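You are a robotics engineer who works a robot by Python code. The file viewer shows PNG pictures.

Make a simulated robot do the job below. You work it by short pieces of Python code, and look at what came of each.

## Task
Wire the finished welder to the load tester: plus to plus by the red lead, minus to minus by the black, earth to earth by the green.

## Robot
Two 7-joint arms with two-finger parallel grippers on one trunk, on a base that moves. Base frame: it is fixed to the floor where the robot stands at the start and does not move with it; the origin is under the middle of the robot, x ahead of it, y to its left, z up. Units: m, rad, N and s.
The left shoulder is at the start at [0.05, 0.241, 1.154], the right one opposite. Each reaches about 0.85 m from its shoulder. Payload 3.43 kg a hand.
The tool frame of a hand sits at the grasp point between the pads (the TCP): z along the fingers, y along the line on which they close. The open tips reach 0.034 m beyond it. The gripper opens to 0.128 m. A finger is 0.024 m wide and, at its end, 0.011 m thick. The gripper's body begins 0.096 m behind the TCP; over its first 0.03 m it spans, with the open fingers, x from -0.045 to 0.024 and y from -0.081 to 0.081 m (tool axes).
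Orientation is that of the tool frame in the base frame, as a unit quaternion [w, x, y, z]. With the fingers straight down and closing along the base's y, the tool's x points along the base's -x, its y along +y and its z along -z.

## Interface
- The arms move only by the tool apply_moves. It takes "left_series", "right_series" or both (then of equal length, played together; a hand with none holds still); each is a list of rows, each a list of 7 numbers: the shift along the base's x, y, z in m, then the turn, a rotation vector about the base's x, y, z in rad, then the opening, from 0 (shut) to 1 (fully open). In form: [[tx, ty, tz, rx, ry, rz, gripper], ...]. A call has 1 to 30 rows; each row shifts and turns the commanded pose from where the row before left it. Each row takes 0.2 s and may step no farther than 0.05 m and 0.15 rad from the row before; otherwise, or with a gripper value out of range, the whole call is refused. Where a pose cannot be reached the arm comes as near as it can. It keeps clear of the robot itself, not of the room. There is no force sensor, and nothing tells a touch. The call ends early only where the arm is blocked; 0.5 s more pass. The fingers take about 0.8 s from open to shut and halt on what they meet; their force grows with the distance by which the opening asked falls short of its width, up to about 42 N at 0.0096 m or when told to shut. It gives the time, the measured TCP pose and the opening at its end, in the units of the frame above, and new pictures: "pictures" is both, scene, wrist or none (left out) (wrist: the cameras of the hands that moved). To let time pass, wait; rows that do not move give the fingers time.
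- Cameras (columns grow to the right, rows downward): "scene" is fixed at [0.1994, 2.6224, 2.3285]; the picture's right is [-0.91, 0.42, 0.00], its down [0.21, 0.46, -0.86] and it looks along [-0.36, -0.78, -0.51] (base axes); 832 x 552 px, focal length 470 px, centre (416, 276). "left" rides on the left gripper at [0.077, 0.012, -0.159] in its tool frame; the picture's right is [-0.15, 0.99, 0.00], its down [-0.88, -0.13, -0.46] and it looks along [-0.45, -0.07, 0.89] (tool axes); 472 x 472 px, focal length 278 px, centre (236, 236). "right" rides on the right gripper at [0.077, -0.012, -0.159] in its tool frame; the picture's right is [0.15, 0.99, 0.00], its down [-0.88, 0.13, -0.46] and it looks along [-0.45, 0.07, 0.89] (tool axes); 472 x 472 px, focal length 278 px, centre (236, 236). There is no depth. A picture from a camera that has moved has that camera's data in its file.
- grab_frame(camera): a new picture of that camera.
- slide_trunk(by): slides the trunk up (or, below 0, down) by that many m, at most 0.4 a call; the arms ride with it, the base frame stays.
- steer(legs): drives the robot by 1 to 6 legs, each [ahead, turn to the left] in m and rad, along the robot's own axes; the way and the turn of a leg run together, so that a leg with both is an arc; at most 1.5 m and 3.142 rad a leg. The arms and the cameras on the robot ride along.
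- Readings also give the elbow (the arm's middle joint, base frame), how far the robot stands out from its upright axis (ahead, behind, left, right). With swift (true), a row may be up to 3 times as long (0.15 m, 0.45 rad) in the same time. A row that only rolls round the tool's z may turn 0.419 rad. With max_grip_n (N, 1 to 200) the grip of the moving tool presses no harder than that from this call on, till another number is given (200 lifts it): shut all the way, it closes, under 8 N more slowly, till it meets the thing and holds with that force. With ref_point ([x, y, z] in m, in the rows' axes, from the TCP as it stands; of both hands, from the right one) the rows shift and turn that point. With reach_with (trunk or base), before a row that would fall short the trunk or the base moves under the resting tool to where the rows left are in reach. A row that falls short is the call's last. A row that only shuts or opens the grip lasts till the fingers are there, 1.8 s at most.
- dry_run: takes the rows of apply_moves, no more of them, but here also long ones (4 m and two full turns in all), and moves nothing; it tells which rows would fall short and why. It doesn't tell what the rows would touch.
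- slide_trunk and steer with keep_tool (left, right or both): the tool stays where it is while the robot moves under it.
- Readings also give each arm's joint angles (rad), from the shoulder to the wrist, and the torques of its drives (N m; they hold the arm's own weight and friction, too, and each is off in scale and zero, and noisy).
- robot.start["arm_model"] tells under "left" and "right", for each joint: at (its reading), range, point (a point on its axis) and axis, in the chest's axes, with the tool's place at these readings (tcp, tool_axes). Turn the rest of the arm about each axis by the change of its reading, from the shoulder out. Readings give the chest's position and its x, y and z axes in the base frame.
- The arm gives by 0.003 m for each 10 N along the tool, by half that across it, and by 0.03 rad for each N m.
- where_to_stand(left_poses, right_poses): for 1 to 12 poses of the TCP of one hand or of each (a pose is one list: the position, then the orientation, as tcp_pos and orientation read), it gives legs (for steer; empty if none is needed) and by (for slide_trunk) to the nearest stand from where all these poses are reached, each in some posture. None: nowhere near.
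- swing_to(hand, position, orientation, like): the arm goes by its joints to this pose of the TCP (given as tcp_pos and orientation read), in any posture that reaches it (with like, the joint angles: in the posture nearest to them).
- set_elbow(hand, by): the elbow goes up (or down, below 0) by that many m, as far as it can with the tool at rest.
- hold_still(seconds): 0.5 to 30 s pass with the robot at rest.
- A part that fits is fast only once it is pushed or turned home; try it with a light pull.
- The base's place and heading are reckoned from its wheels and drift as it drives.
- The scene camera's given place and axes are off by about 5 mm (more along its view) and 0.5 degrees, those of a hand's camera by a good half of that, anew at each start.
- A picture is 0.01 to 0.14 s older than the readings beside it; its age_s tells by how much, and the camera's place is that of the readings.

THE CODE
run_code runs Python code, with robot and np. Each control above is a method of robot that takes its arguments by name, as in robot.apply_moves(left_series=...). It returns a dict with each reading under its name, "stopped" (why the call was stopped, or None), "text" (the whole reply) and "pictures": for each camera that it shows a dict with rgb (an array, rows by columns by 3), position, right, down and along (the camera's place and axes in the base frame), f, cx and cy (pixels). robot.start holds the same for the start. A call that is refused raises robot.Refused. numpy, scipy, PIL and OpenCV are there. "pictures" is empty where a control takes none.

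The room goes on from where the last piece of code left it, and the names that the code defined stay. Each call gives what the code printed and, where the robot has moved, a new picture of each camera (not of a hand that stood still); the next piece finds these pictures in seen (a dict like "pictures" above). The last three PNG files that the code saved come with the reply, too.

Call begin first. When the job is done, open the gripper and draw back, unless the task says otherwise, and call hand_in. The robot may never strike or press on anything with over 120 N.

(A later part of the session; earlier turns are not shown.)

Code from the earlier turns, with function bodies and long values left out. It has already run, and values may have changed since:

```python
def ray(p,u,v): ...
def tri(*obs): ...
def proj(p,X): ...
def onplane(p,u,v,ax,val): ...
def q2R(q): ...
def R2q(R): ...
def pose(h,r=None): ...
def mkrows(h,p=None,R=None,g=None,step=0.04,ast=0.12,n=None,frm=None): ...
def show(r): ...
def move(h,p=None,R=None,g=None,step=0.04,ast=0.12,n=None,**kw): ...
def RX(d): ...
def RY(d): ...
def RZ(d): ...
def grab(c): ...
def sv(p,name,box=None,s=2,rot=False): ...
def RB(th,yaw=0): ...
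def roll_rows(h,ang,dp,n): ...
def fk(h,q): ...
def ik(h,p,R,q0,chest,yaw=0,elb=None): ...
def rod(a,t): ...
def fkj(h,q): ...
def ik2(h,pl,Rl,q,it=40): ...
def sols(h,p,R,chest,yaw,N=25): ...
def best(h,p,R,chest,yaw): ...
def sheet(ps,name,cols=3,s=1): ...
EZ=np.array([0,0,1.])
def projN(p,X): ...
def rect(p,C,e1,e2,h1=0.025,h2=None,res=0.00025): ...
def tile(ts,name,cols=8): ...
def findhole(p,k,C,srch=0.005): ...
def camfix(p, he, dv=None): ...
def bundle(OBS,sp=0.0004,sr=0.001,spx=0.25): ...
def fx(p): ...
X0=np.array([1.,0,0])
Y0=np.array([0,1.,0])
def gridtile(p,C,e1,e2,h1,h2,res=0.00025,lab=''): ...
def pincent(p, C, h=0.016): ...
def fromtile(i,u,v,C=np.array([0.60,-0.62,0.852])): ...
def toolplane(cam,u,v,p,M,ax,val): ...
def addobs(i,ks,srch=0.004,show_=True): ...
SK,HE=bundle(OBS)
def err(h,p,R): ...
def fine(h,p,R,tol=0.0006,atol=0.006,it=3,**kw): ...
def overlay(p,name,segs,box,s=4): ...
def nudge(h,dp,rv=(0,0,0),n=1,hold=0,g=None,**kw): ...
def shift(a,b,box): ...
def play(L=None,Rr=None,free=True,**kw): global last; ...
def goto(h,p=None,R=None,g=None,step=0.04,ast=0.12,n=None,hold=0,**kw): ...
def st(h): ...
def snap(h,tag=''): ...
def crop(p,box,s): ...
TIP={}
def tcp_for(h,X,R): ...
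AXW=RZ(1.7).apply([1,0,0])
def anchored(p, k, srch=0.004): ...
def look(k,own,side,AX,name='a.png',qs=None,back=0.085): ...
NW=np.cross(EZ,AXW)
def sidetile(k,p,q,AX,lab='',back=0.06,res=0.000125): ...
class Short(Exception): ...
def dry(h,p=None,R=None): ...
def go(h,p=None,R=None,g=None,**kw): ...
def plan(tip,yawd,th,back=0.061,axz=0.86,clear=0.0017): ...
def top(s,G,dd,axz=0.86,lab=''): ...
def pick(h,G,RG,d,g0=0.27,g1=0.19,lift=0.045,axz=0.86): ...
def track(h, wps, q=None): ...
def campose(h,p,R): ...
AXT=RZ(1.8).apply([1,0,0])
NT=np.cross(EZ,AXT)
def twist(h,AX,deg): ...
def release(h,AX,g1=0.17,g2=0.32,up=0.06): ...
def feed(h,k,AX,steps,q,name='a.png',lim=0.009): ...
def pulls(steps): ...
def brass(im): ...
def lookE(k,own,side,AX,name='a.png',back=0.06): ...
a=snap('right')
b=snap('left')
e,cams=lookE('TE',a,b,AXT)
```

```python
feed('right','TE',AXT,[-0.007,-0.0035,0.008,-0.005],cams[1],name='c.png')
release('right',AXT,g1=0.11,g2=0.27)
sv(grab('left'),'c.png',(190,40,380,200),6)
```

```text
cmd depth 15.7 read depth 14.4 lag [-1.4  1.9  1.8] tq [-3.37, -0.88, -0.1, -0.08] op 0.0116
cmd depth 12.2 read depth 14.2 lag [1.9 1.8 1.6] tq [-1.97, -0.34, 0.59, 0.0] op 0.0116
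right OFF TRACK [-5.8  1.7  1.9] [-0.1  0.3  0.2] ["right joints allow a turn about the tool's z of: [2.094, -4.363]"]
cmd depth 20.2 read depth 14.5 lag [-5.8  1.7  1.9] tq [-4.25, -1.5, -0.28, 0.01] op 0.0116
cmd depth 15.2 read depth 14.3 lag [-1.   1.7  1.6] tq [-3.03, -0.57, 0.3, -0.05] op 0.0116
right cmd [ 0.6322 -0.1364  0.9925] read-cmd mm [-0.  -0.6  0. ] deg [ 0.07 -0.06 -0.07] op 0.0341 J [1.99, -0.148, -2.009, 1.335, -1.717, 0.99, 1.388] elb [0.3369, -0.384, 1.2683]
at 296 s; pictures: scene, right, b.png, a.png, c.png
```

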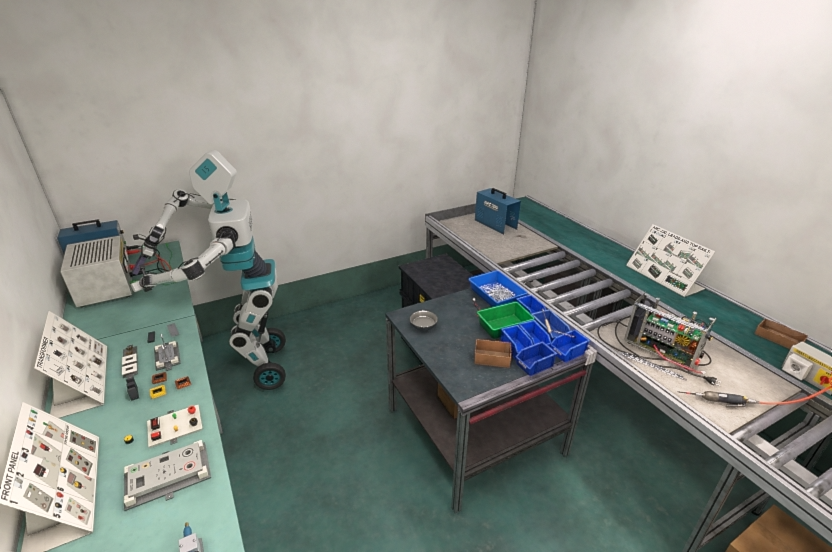

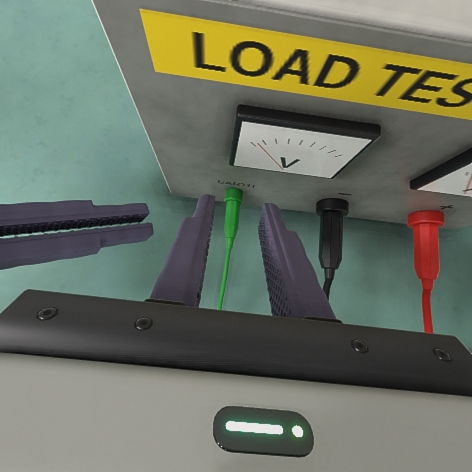

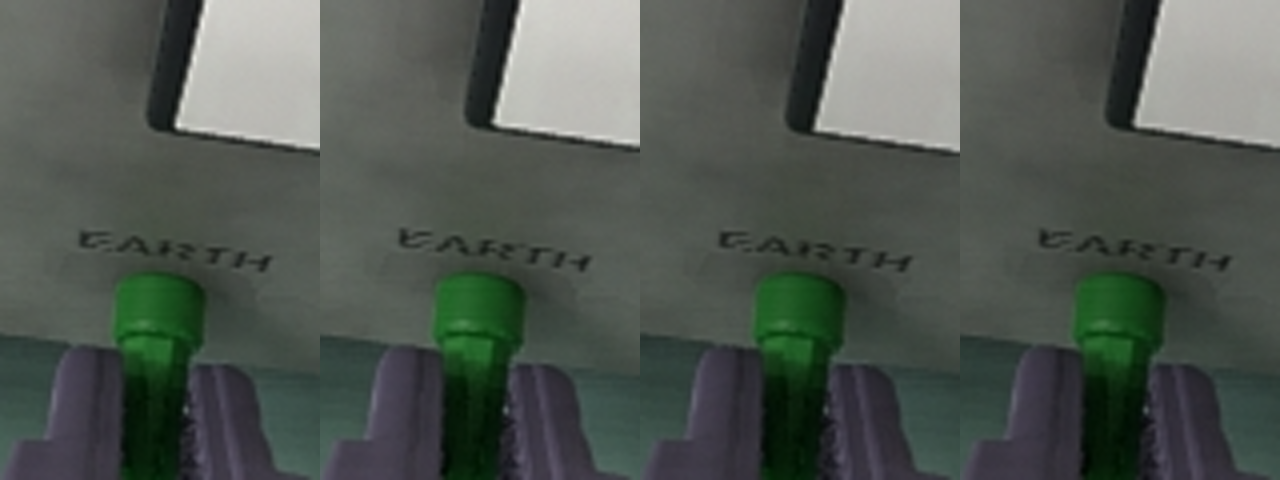

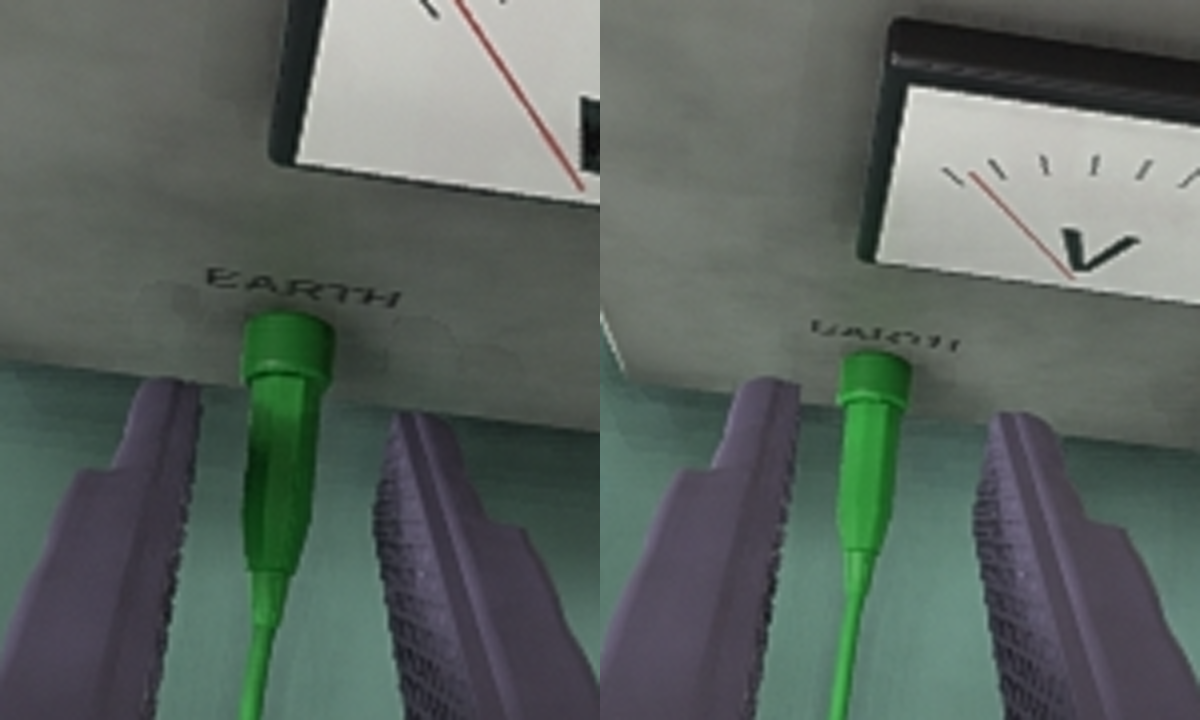

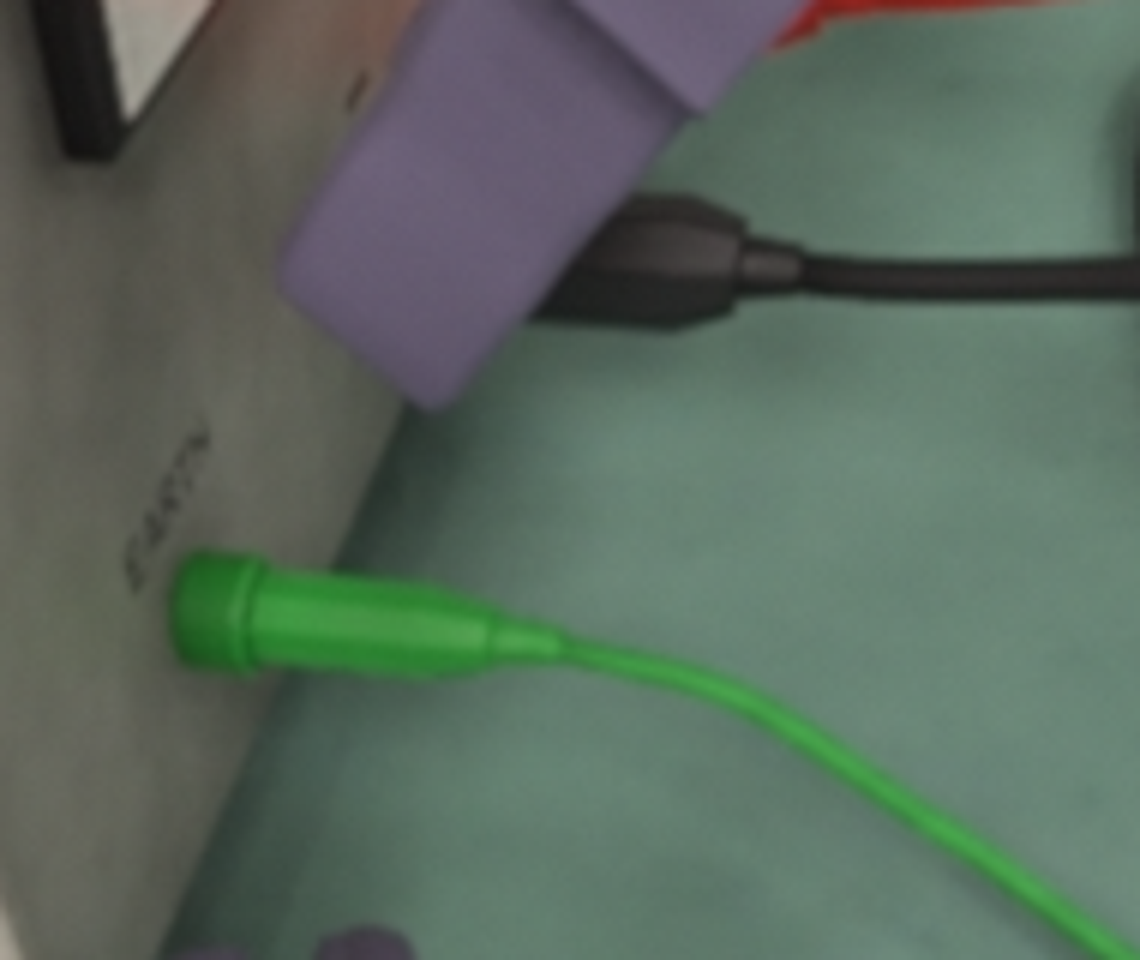

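```python
wps=[([0.58,-0.25,1.08],RB(38,-10)),([0.55,-0.55,1.05],RB(38,-50)),([0.515,-0.64,0.95],RB(40,-85))]
track('right',wps)
for p,R in wps: go('right',p,R,g=0.28,hold=1)
s=snap('right')
tile([gridtile(fx(s),np.array([0.51,-0.68,0.8565]),-Y0,-X0,0.07,0.04,res=0.000125)],'a.png',1)
```

```text
[ 0.58 -0.25  1.08] [ 2.24  0.17 -1.97  1.69 -1.62  1.15  1.5 ] elb [ 0.286 -0.474  1.338] wrist [ 0.437 -0.225  1.266] min elb y -0.474
[ 0.55 -0.55  1.05] [ 2.3   0.62 -2.29  1.77 -1.72  1.29  1.72] elb [ 0.215 -0.598  1.317] wrist [ 0.457 -0.439  1.236] min elb y -0.598
[ 0.515 -0.64   0.95 ] [ 2.07  0.57 -2.43  1.56 -1.73  1.41  2.18] elb [ 0.256 -0.593  1.269] wrist [ 0.501 -0.489  1.131] min elb y -0.598
right cmd [ 0.5799 -0.2498  1.0798] read-cmd mm [-0.5  0.8 -0.6] deg [-0.1  -0.05  0.11] op 0.0362 J [2.244, 0.162, -1.983, 1.688, -1.611, 1.143, 1.508] elb [0.2843, -0.472, 1.3438]
right cmd [ 0.5502 -0.5499  1.0502] read-cmd mm [0.7 0.5 1. ] deg [ 0.12  0.05 -0.11] op 0.0362 J [2.227, 0.667, -2.183, 1.765, -1.773, 1.368, 1.703] elb [0.2151, -0.6108, 1.2975]
right cmd [ 0.5148 -0.6401  0.95  ] read-cmd mm [-0.8 -0.6 -0. ] deg [0.02 0.05 0.12] op 0.0362 J [1.929, 0.675, -2.18, 1.557, -1.888, 1.56, 2.135] elb [0.245, -0.6162, 1.2313]
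at 301 s; pictures: scene, right, a.png
```

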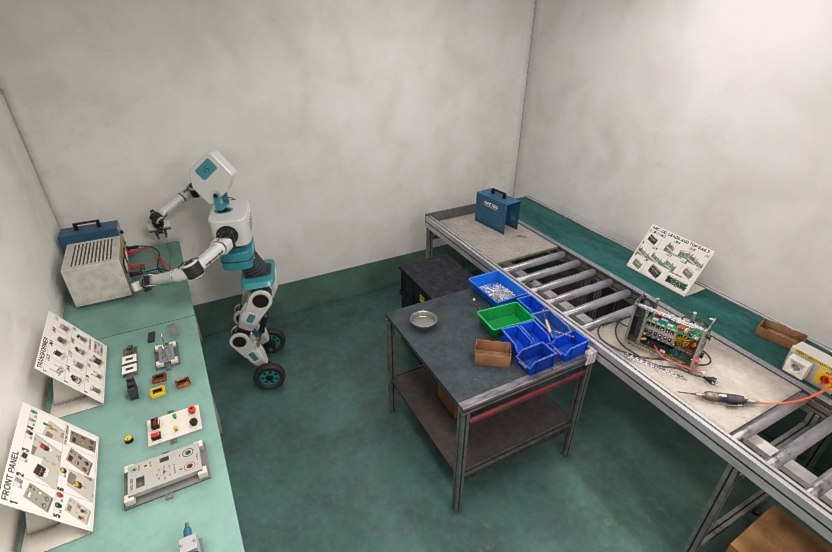

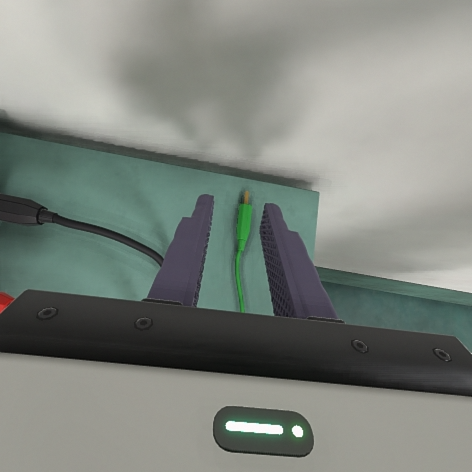

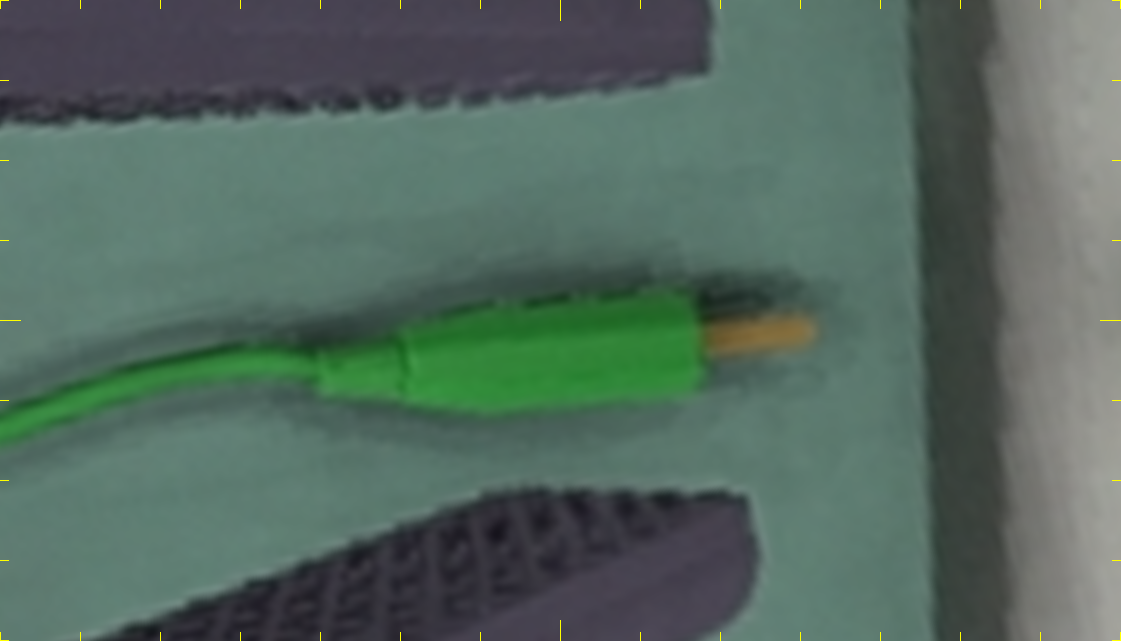

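```python
G,RG,d,TIP['right']=plan([0.5088,-0.7116],-85,40,back=0.0505,axz=0.8565,clear=0.001);print(G)
go('right',G+[0,0,0.03],RG,g=0.23,step=0.015,hold=1)
s0=snap('right');tile([top(s0,G,d,0.8565)],'a.png',1)
```

```text
[ 0.5044 -0.6613  0.8848]
right cmd [ 0.5045 -0.6611  0.9149] read-cmd mm [0.6 0.8 0.4] deg [0.02 0.05 0.12] op 0.0292 J [1.861, 0.728, -2.185, 1.564, -1.962, 1.51, 2.145] elb [0.242, -0.6289, 1.2128]
at 302 s; pictures: scene, right, a.png
```

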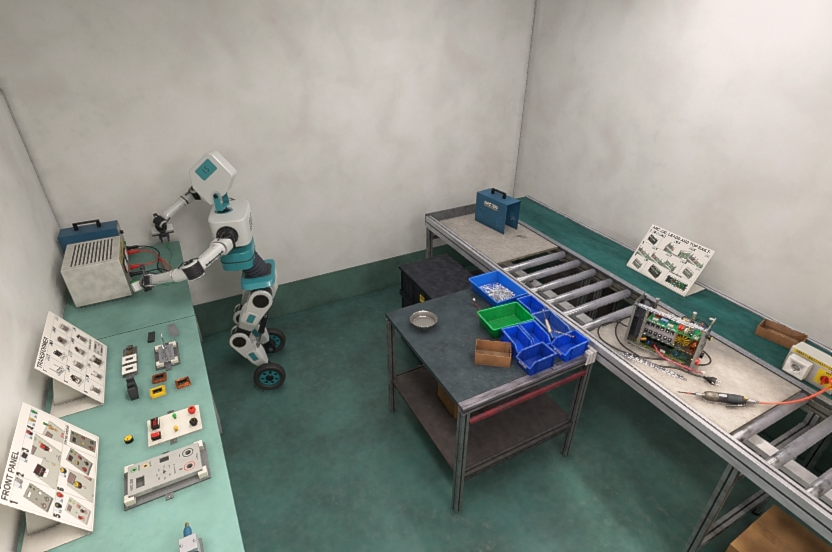

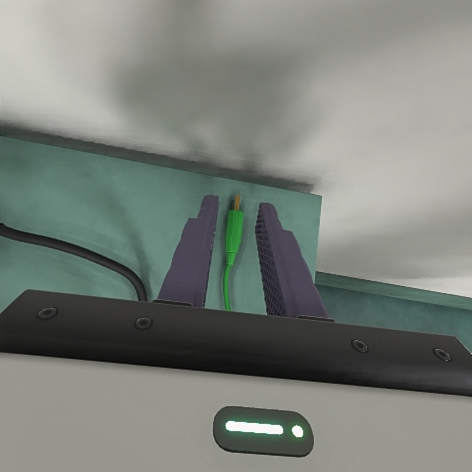

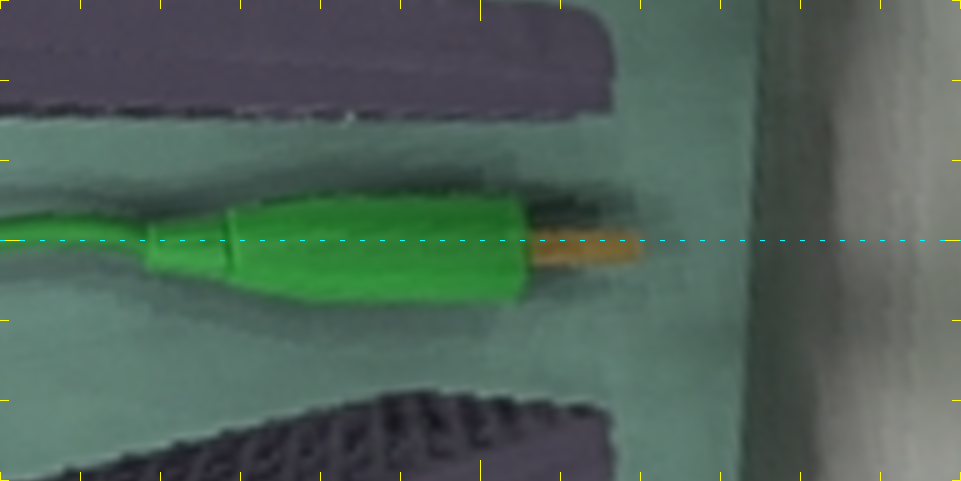

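```python
G=G-np.cross(EZ,d)*0.0007-d*0.0013
pick('right',G,RG,d,g0=0.23,g1=0.13,lift=0.05,axz=0.8565)
```

```text
right cmd [ 0.5035 -0.6602  0.8928] read-cmd mm [-0.2 -0.6  0. ] deg [-0.07  0.09  0.04] op 0.0292 J [1.817, 0.723, -2.192, 1.557, -1.988, 1.484, 2.175] elb [0.2414, -0.6269, 1.199]
right cmd [ 0.5036 -0.6601  0.8848] read-cmd mm [ 0.1 -1.3  0.3] deg [ 0.03 -0.09  0.21] op 0.0292 J [1.799, 0.717, -2.194, 1.55, -1.995, 1.471, 2.185] elb [0.2451, -0.6255, 1.1937]
right cmd [ 0.5036 -0.6601  0.8848] read-cmd mm [ 0.1 -1.3  0.4] deg [ 0.03 -0.09  0.21] op 0.0117 J [1.799, 0.717, -2.194, 1.548, -1.995, 1.473, 2.185] elb [0.2451, -0.6255, 1.1937]
right cmd [ 0.5037 -0.6601  0.9349] read-cmd mm [ 0.3 -0.3  0.4] deg [ 0.02 -0.07  0.17] op 0.0117 J [1.89, 0.747, -2.155, 1.583, -1.953, 1.553, 2.119] elb [0.2356, -0.6322, 1.2177]
at 308 s; pictures: scene, right, a.png, b.png
```

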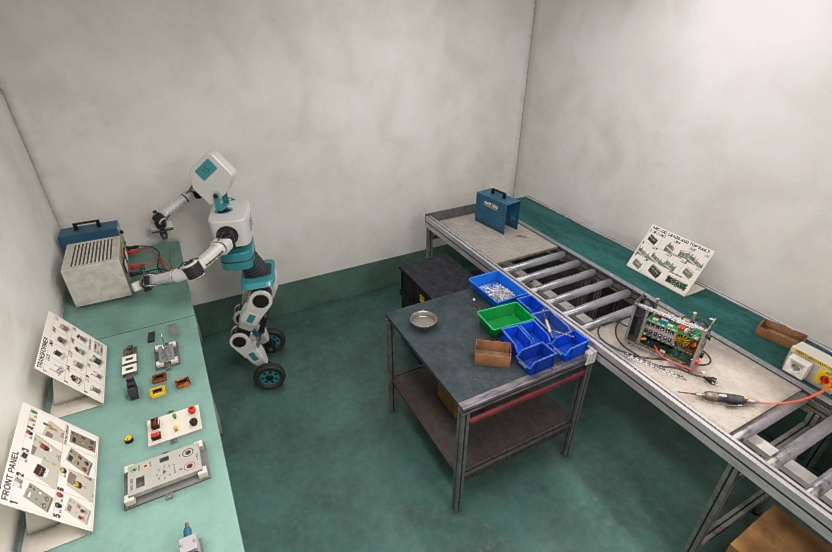

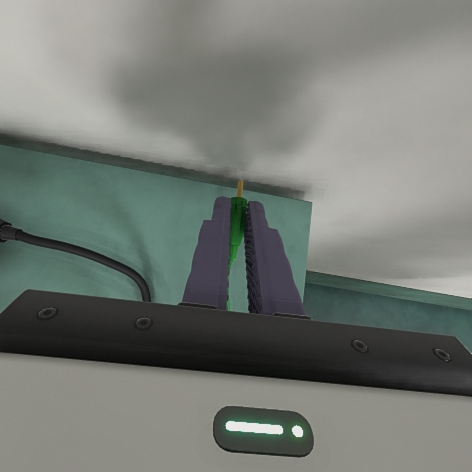

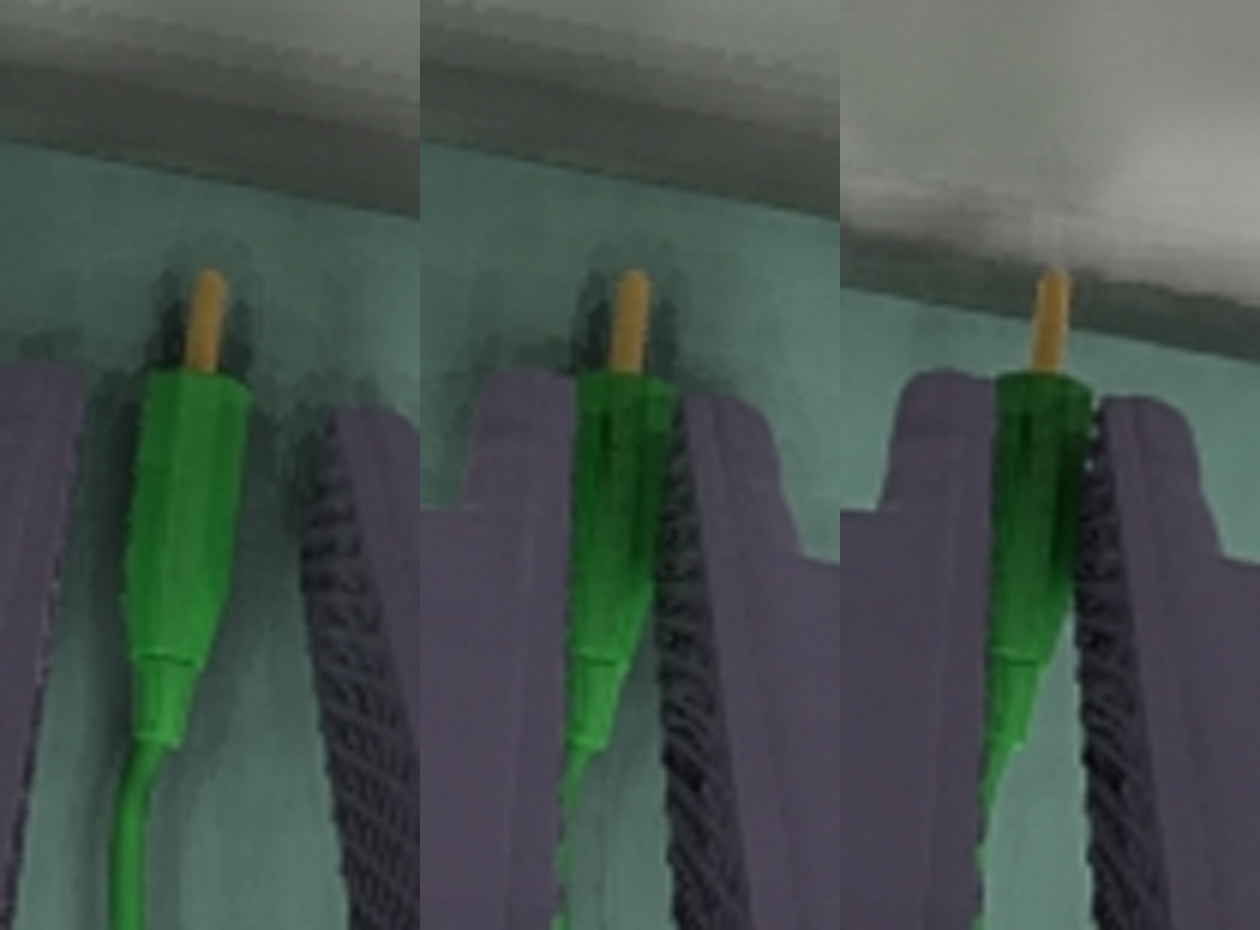

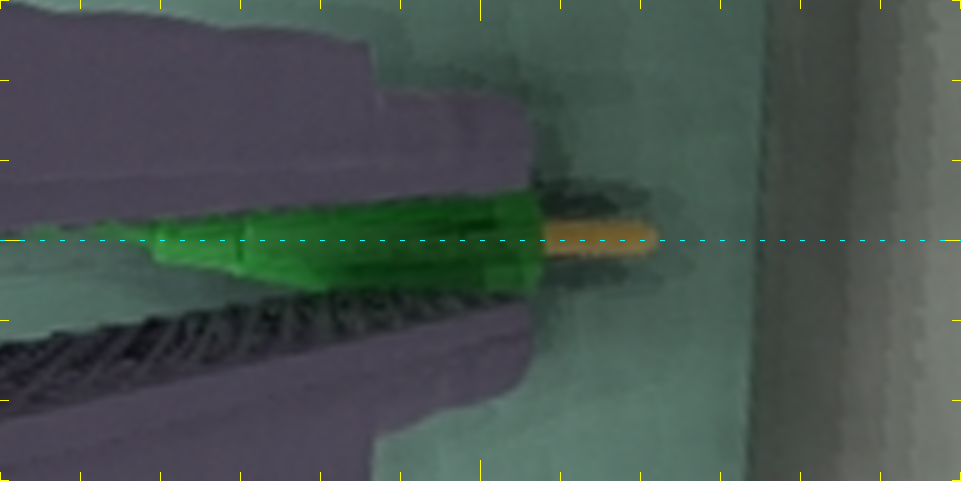

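```python
TIP['right']=RG.inv().apply(d*0.0502+[0,0,-0.0283]);RI=RB(40,1.3);pre=tcp_for('right',SK['WE']-AXW*0.02,RI)
track('left',[([0.60,0.0,1.05],RB(45,-50)),([0.48,-0.16,1.12],RB(38,-35))])
track('right',[([0.57,-0.60,0.99],RB(40,-50)),(pre,RI)])
go('left',[0.60,0.0,1.05],RB(45,-50));go('left',[0.48,-0.16,1.12],RB(38,-35),g=1.0)
go('right',[0.57,-0.60,0.99],RB(40,-50),step=0.015,ast=0.07,hold=1)
sv(grab('left'),'a.png',(0,0,472,330),2.5)
```

```text
[0.6  0.   1.05] [ 2.46  1.25 -2.36  2.04 -1.34  0.73  0.02] elb [0.289 0.348 1.228] wrist [0.493 0.128 1.217] min elb y 0
[ 0.48 -0.16  1.12] [ 2.66  0.59 -2.12  2.22 -1.38  0.89  1.15] elb [0.311 0.21  1.383] wrist [ 0.361 -0.077  1.306] min elb y 0
[ 0.57 -0.6   0.99] [ 2.    0.77 -2.1   1.7  -2.01  1.32  1.66] elb [ 0.221 -0.634  1.24 ] wrist [ 0.473 -0.484  1.171] min elb y -0.634
[ 0.649 -0.599  0.987] [ 1.88  0.88 -2.01  1.38 -1.55  0.74  0.32] elb [ 0.204 -0.654  1.208] wrist [ 0.497 -0.603  1.167] min elb y -0.656
left cmd [0.6002 0.0002 1.0501] read-cmd mm [0.9 0.6 0.2] deg [-0.09  0.05  0.21] op 0.0071 J [2.204, 1.304, -2.08, 2.044, -1.419, 0.806, 0.052] elb [0.2921, 0.3511, 1.2048]
left cmd [ 0.48 -0.16  1.12] read-cmd mm [ 0.1 -0.   0.2] deg [0.08 0.03 0.05] op 0.1281 J [2.454, 0.665, -1.908, 2.222, -1.496, 1.066, 1.185] elb [0.3497, 0.219, 1.345]
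right cmd [ 0.57   -0.6005  0.9898] read-cmd mm [-0.2 -2.1 -0.7] deg [-0.2  -0.12 -0.03] op 0.0116 J [2.005, 0.766, -2.115, 1.696, -2.011, 1.312, 1.669] elb [0.2226, -0.635, 1.2419]
at 314 s; pictures: scene, right, left, a.png
```

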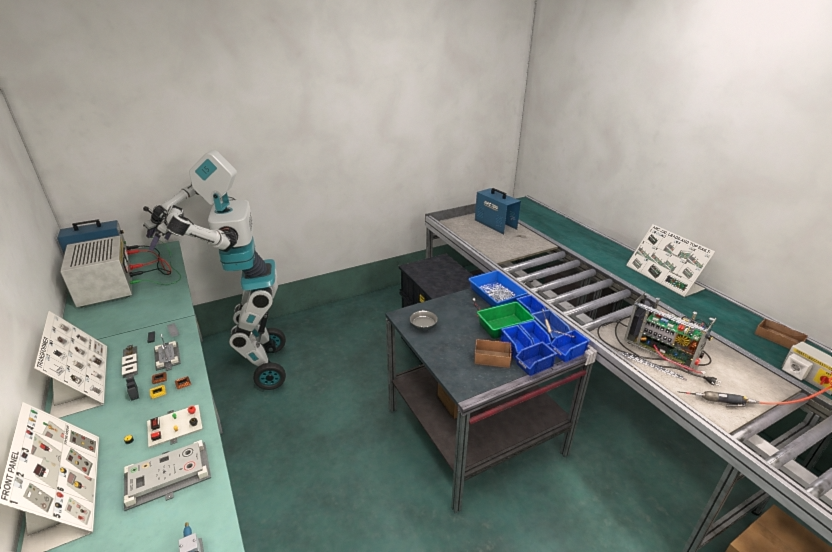

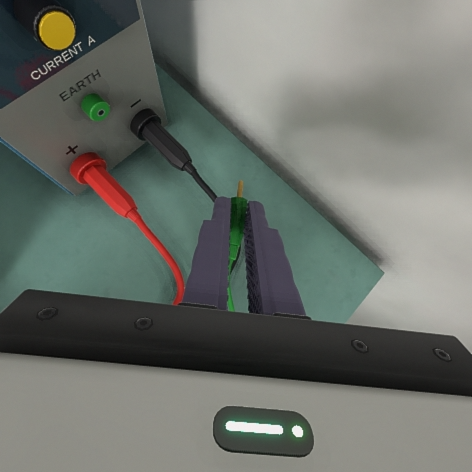

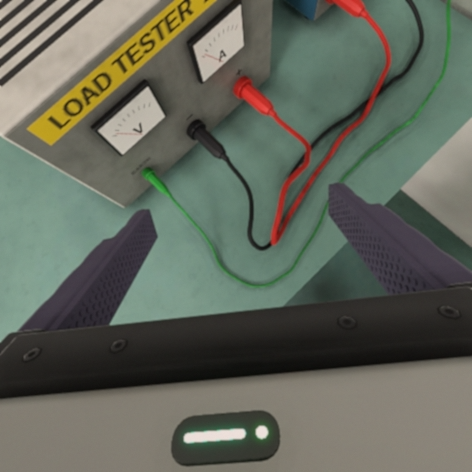

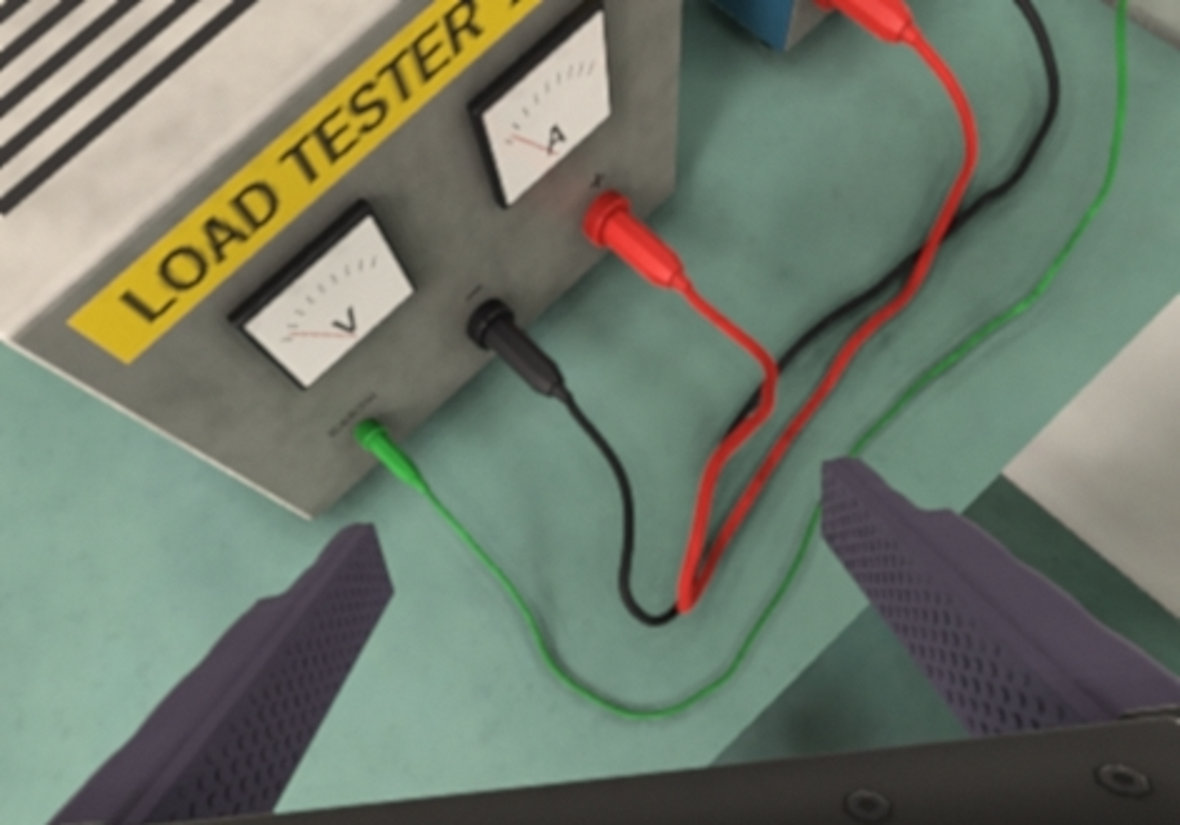

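```python
go('right',pre,RI,step=0.015,ast=0.07,hold=1)
sv(grab('left'),'b.png',(0,0,472,330),2)
p,R=[0.625,-0.45,1.01],RB(68,-63)
track('left',[([0.56,-0.30,1.08],RB(55,-55)),(p,R)]);c=campose('left',p,R);print('cam',c['position'],proj(c,SK['WE']))
go('left',[0.56,-0.30,1.08],RB(55,-55),g=0.05)
go('left',p,R,step=0.025,hold=1)
nudge('right',AXW*0.011,n=3,hold=2);st('right')
a=snap('right');b=snap('left');e,cams=lookE('WE',a,b,AXW)
```

```text
right cmd [ 0.6487 -0.5993  0.9866] read-cmd mm [-1.  -0.5 -0.1] deg [-0.06  0.1  -0.08] op 0.0116 J [1.861, 0.876, -1.986, 1.381, -1.56, 0.747, 0.321] elb [0.2056, -0.6526, 1.2109]
[ 0.56 -0.3   1.08] [ 2.1   0.46 -1.97  1.93 -2.06  0.61  1.15] elb [0.419 0.148 1.292] wrist [ 0.449 -0.142  1.215] min elb y 0
[ 0.625 -0.45   1.01 ] [ 1.65  0.09 -1.87  1.31 -2.52  0.3   1.2 ] elb [0.454 0.027 1.173] wrist [ 0.526 -0.255  1.098] min elb y 0
cam [ 0.5608 -0.3516  1.1412] [219.4458 154.5413]
left cmd [ 0.5601 -0.3     1.0797] read-cmd mm [ 0.6  0.2 -1.1] deg [-0.   -0.08 -0.04] op 0.0073 J [2.094, 0.456, -1.963, 1.936, -2.063, 0.609, 1.15] elb [0.4187, 0.1458, 1.2907]
left cmd [ 0.6248 -0.4502  1.0102] read-cmd mm [-0.7 -0.8  0.6] deg [ 0.15 -0.01 -0.02] op 0.0073 J [1.651, 0.094, -1.864, 1.309, -2.492, 0.305, 1.168] elb [0.4577, 0.0259, 1.1723]
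right cmd [ 0.6597 -0.599   0.9866] read-cmd mm [ 1.1 -1.  -0.5] deg [-0.16  0.1  -0.12] op 0.0116 J [1.861, 0.836, -1.998, 1.323, -1.522, 0.738, 0.293] elb [0.2143, -0.6484, 1.2081]
top pin vs outline -1.36 pin vs line -1.43 socket width 16.8 cc 0.92
side pin vs outline 1.05 pin vs line 0.21 socket width 20.3 cc 0
pin is left, up (mm): [-1.43  0.  ]
at 322 s; pictures: scene, right, left, b.png, a.png
```

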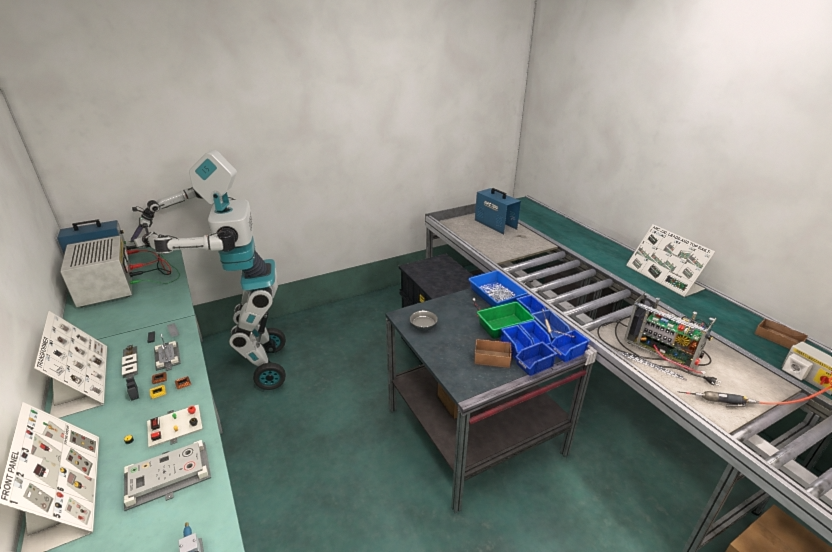

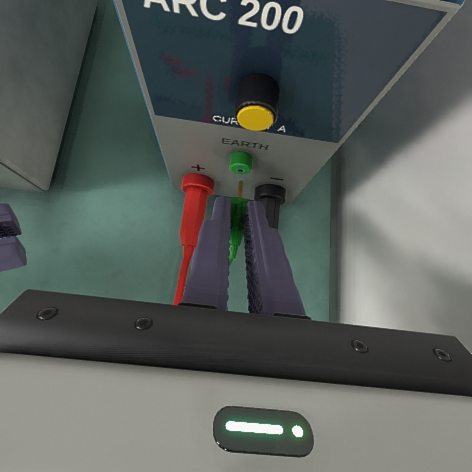

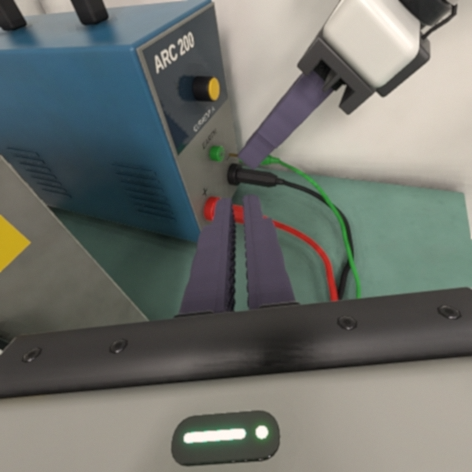

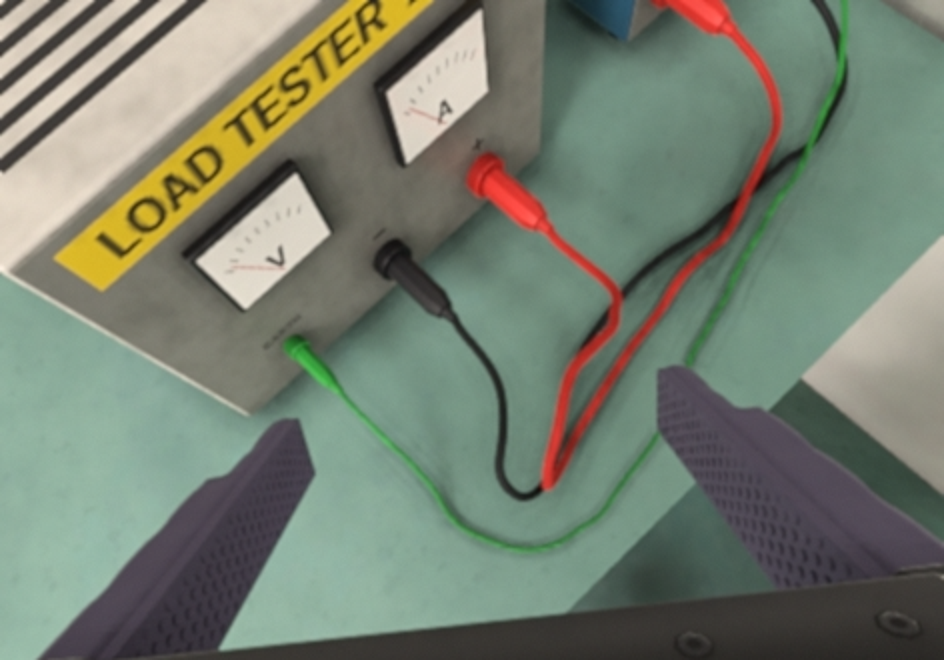

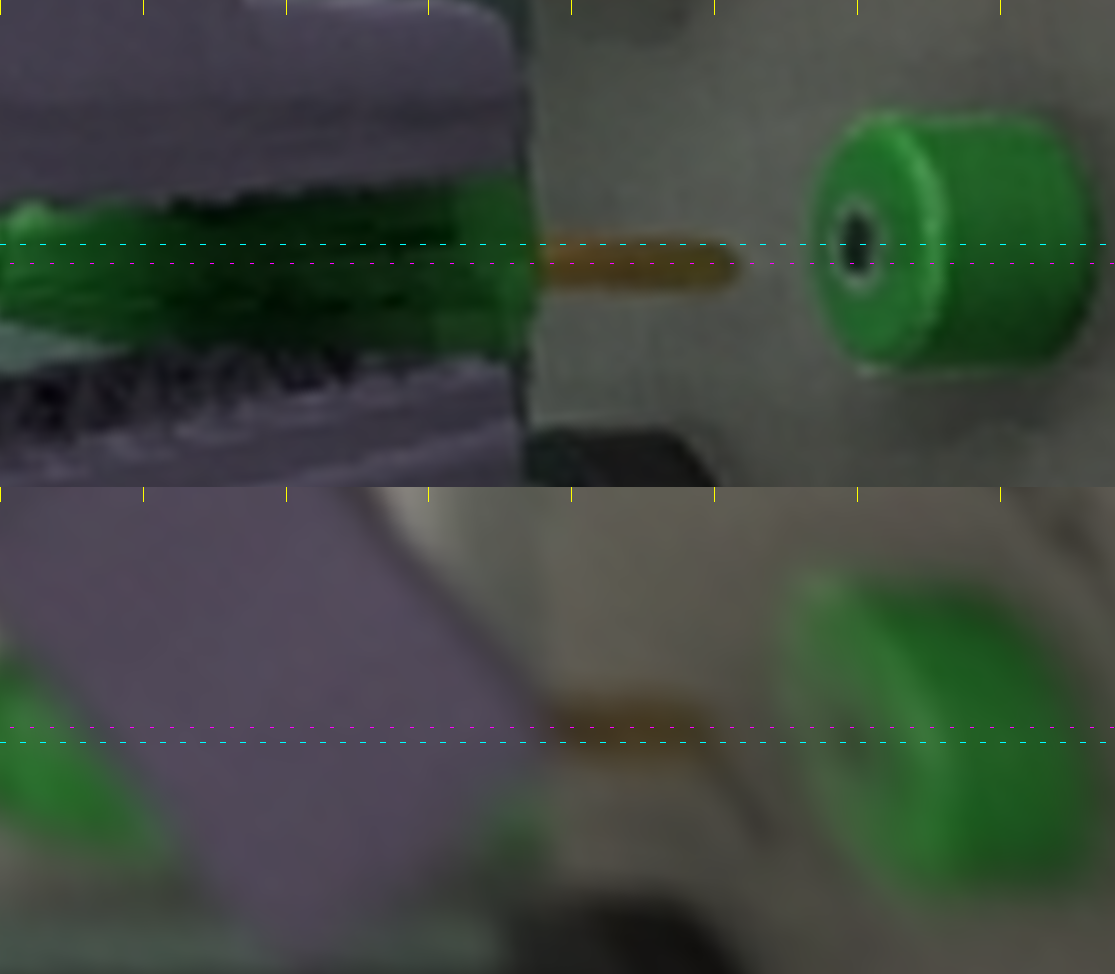

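```python
nudge('right',AXW*0.004+NW*0.0011,n=2,hold=2)
a=snap('right');b=snap('left');e,cams=lookE('WE',a,b,AXW)
```

```text
top pin vs outline -0.02 pin vs line 0.23 socket width 16.6 cc 0.9
side pin vs outline 5.92 pin vs line 5.19 socket width 20.2 cc 0
pin is left, up (mm): [0.71 6.44]
at 323 s; pictures: scene, right, a.png
```

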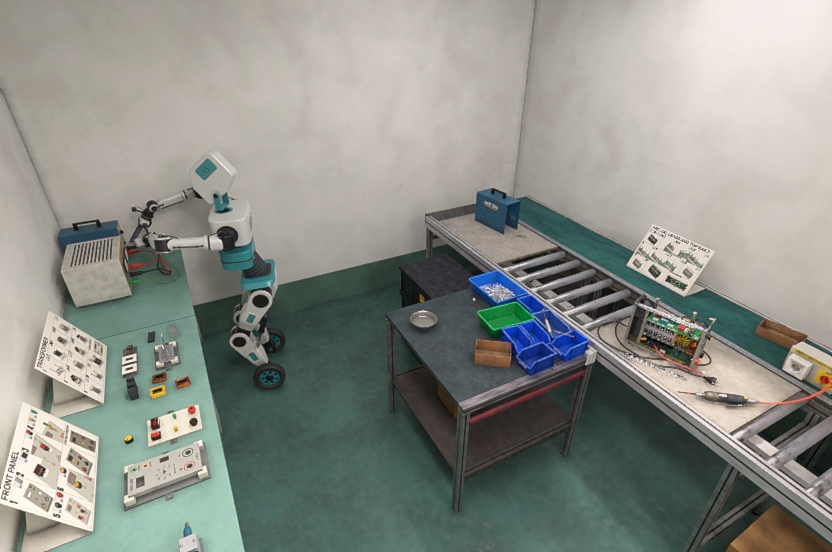

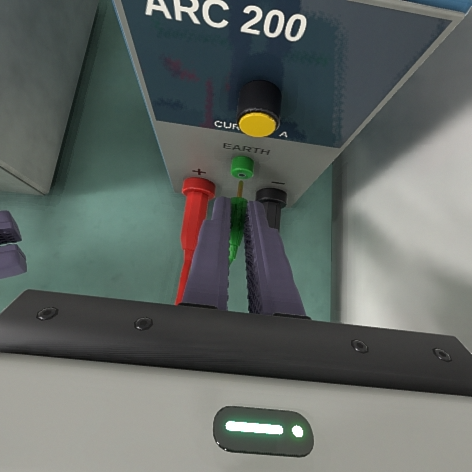

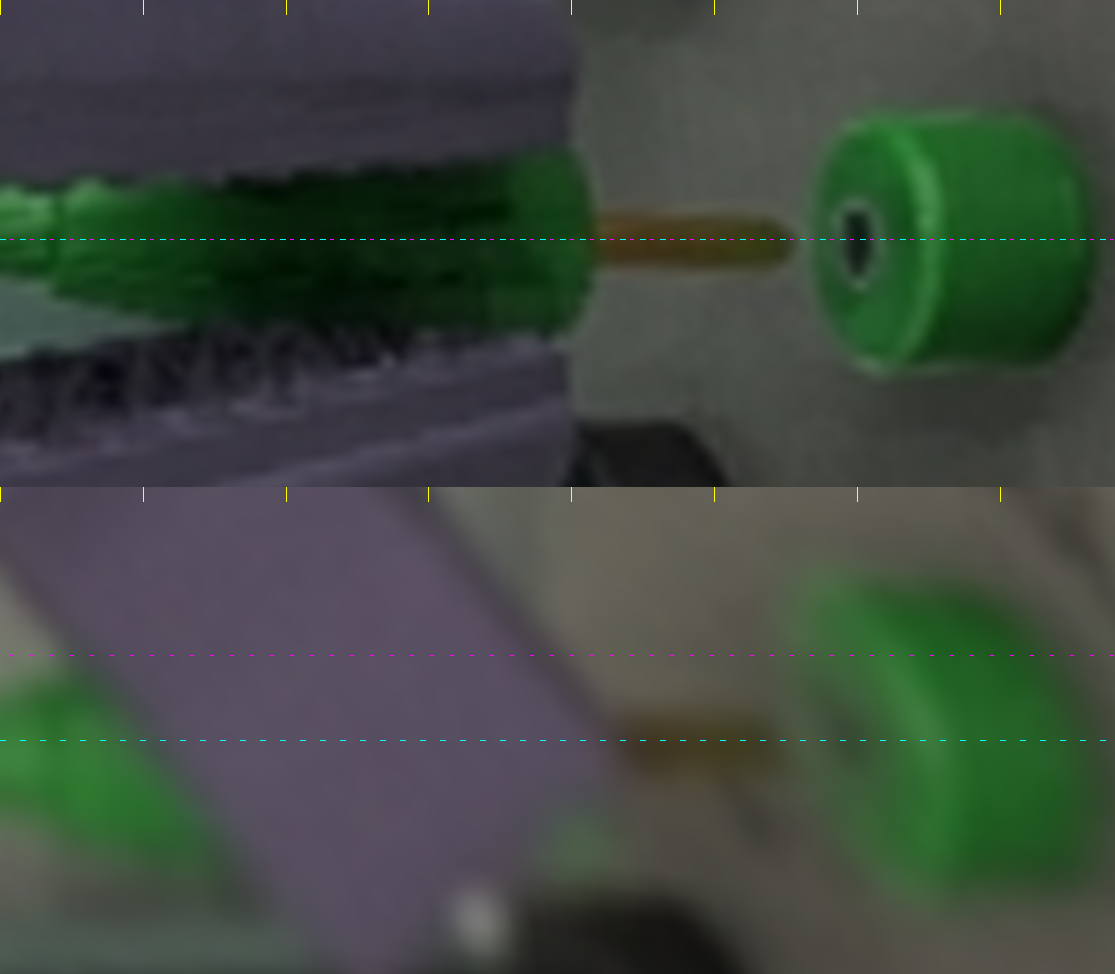

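```python
feed('right','WE',AXW,[0.003,0.003,0.003,0.003,0.003],cams[1],lim=0.005)
```

```text
cmd depth -2.3 read depth -1.0 lag [ 1.3 -0.1  0.4] tq [-1.76, -0.19, -0.64, -0.09] op 0.0116
cmd depth 0.7 read depth 2.0 lag [ 1.3 -0.1 -0.6] tq [-1.61, -0.32, -0.76, -0.04] op 0.0116
cmd depth 3.7 read depth 5.3 lag [ 1.6 -0.9  1.2] tq [-1.48, -0.4, -0.81, -0.04] op 0.0116
cmd depth 6.7 read depth 6.3 lag [-0.4 -0.6 -0.6] tq [-2.48, -0.53, -1.08, -0.07] op 0.0116
cmd depth 9.7 read depth 9.8 lag [0.1 0.2 0.9] tq [-2.58, -0.53, -1.08, -0.06] op 0.0116
at 327 s; pictures: scene, right, a.png, b.png
```

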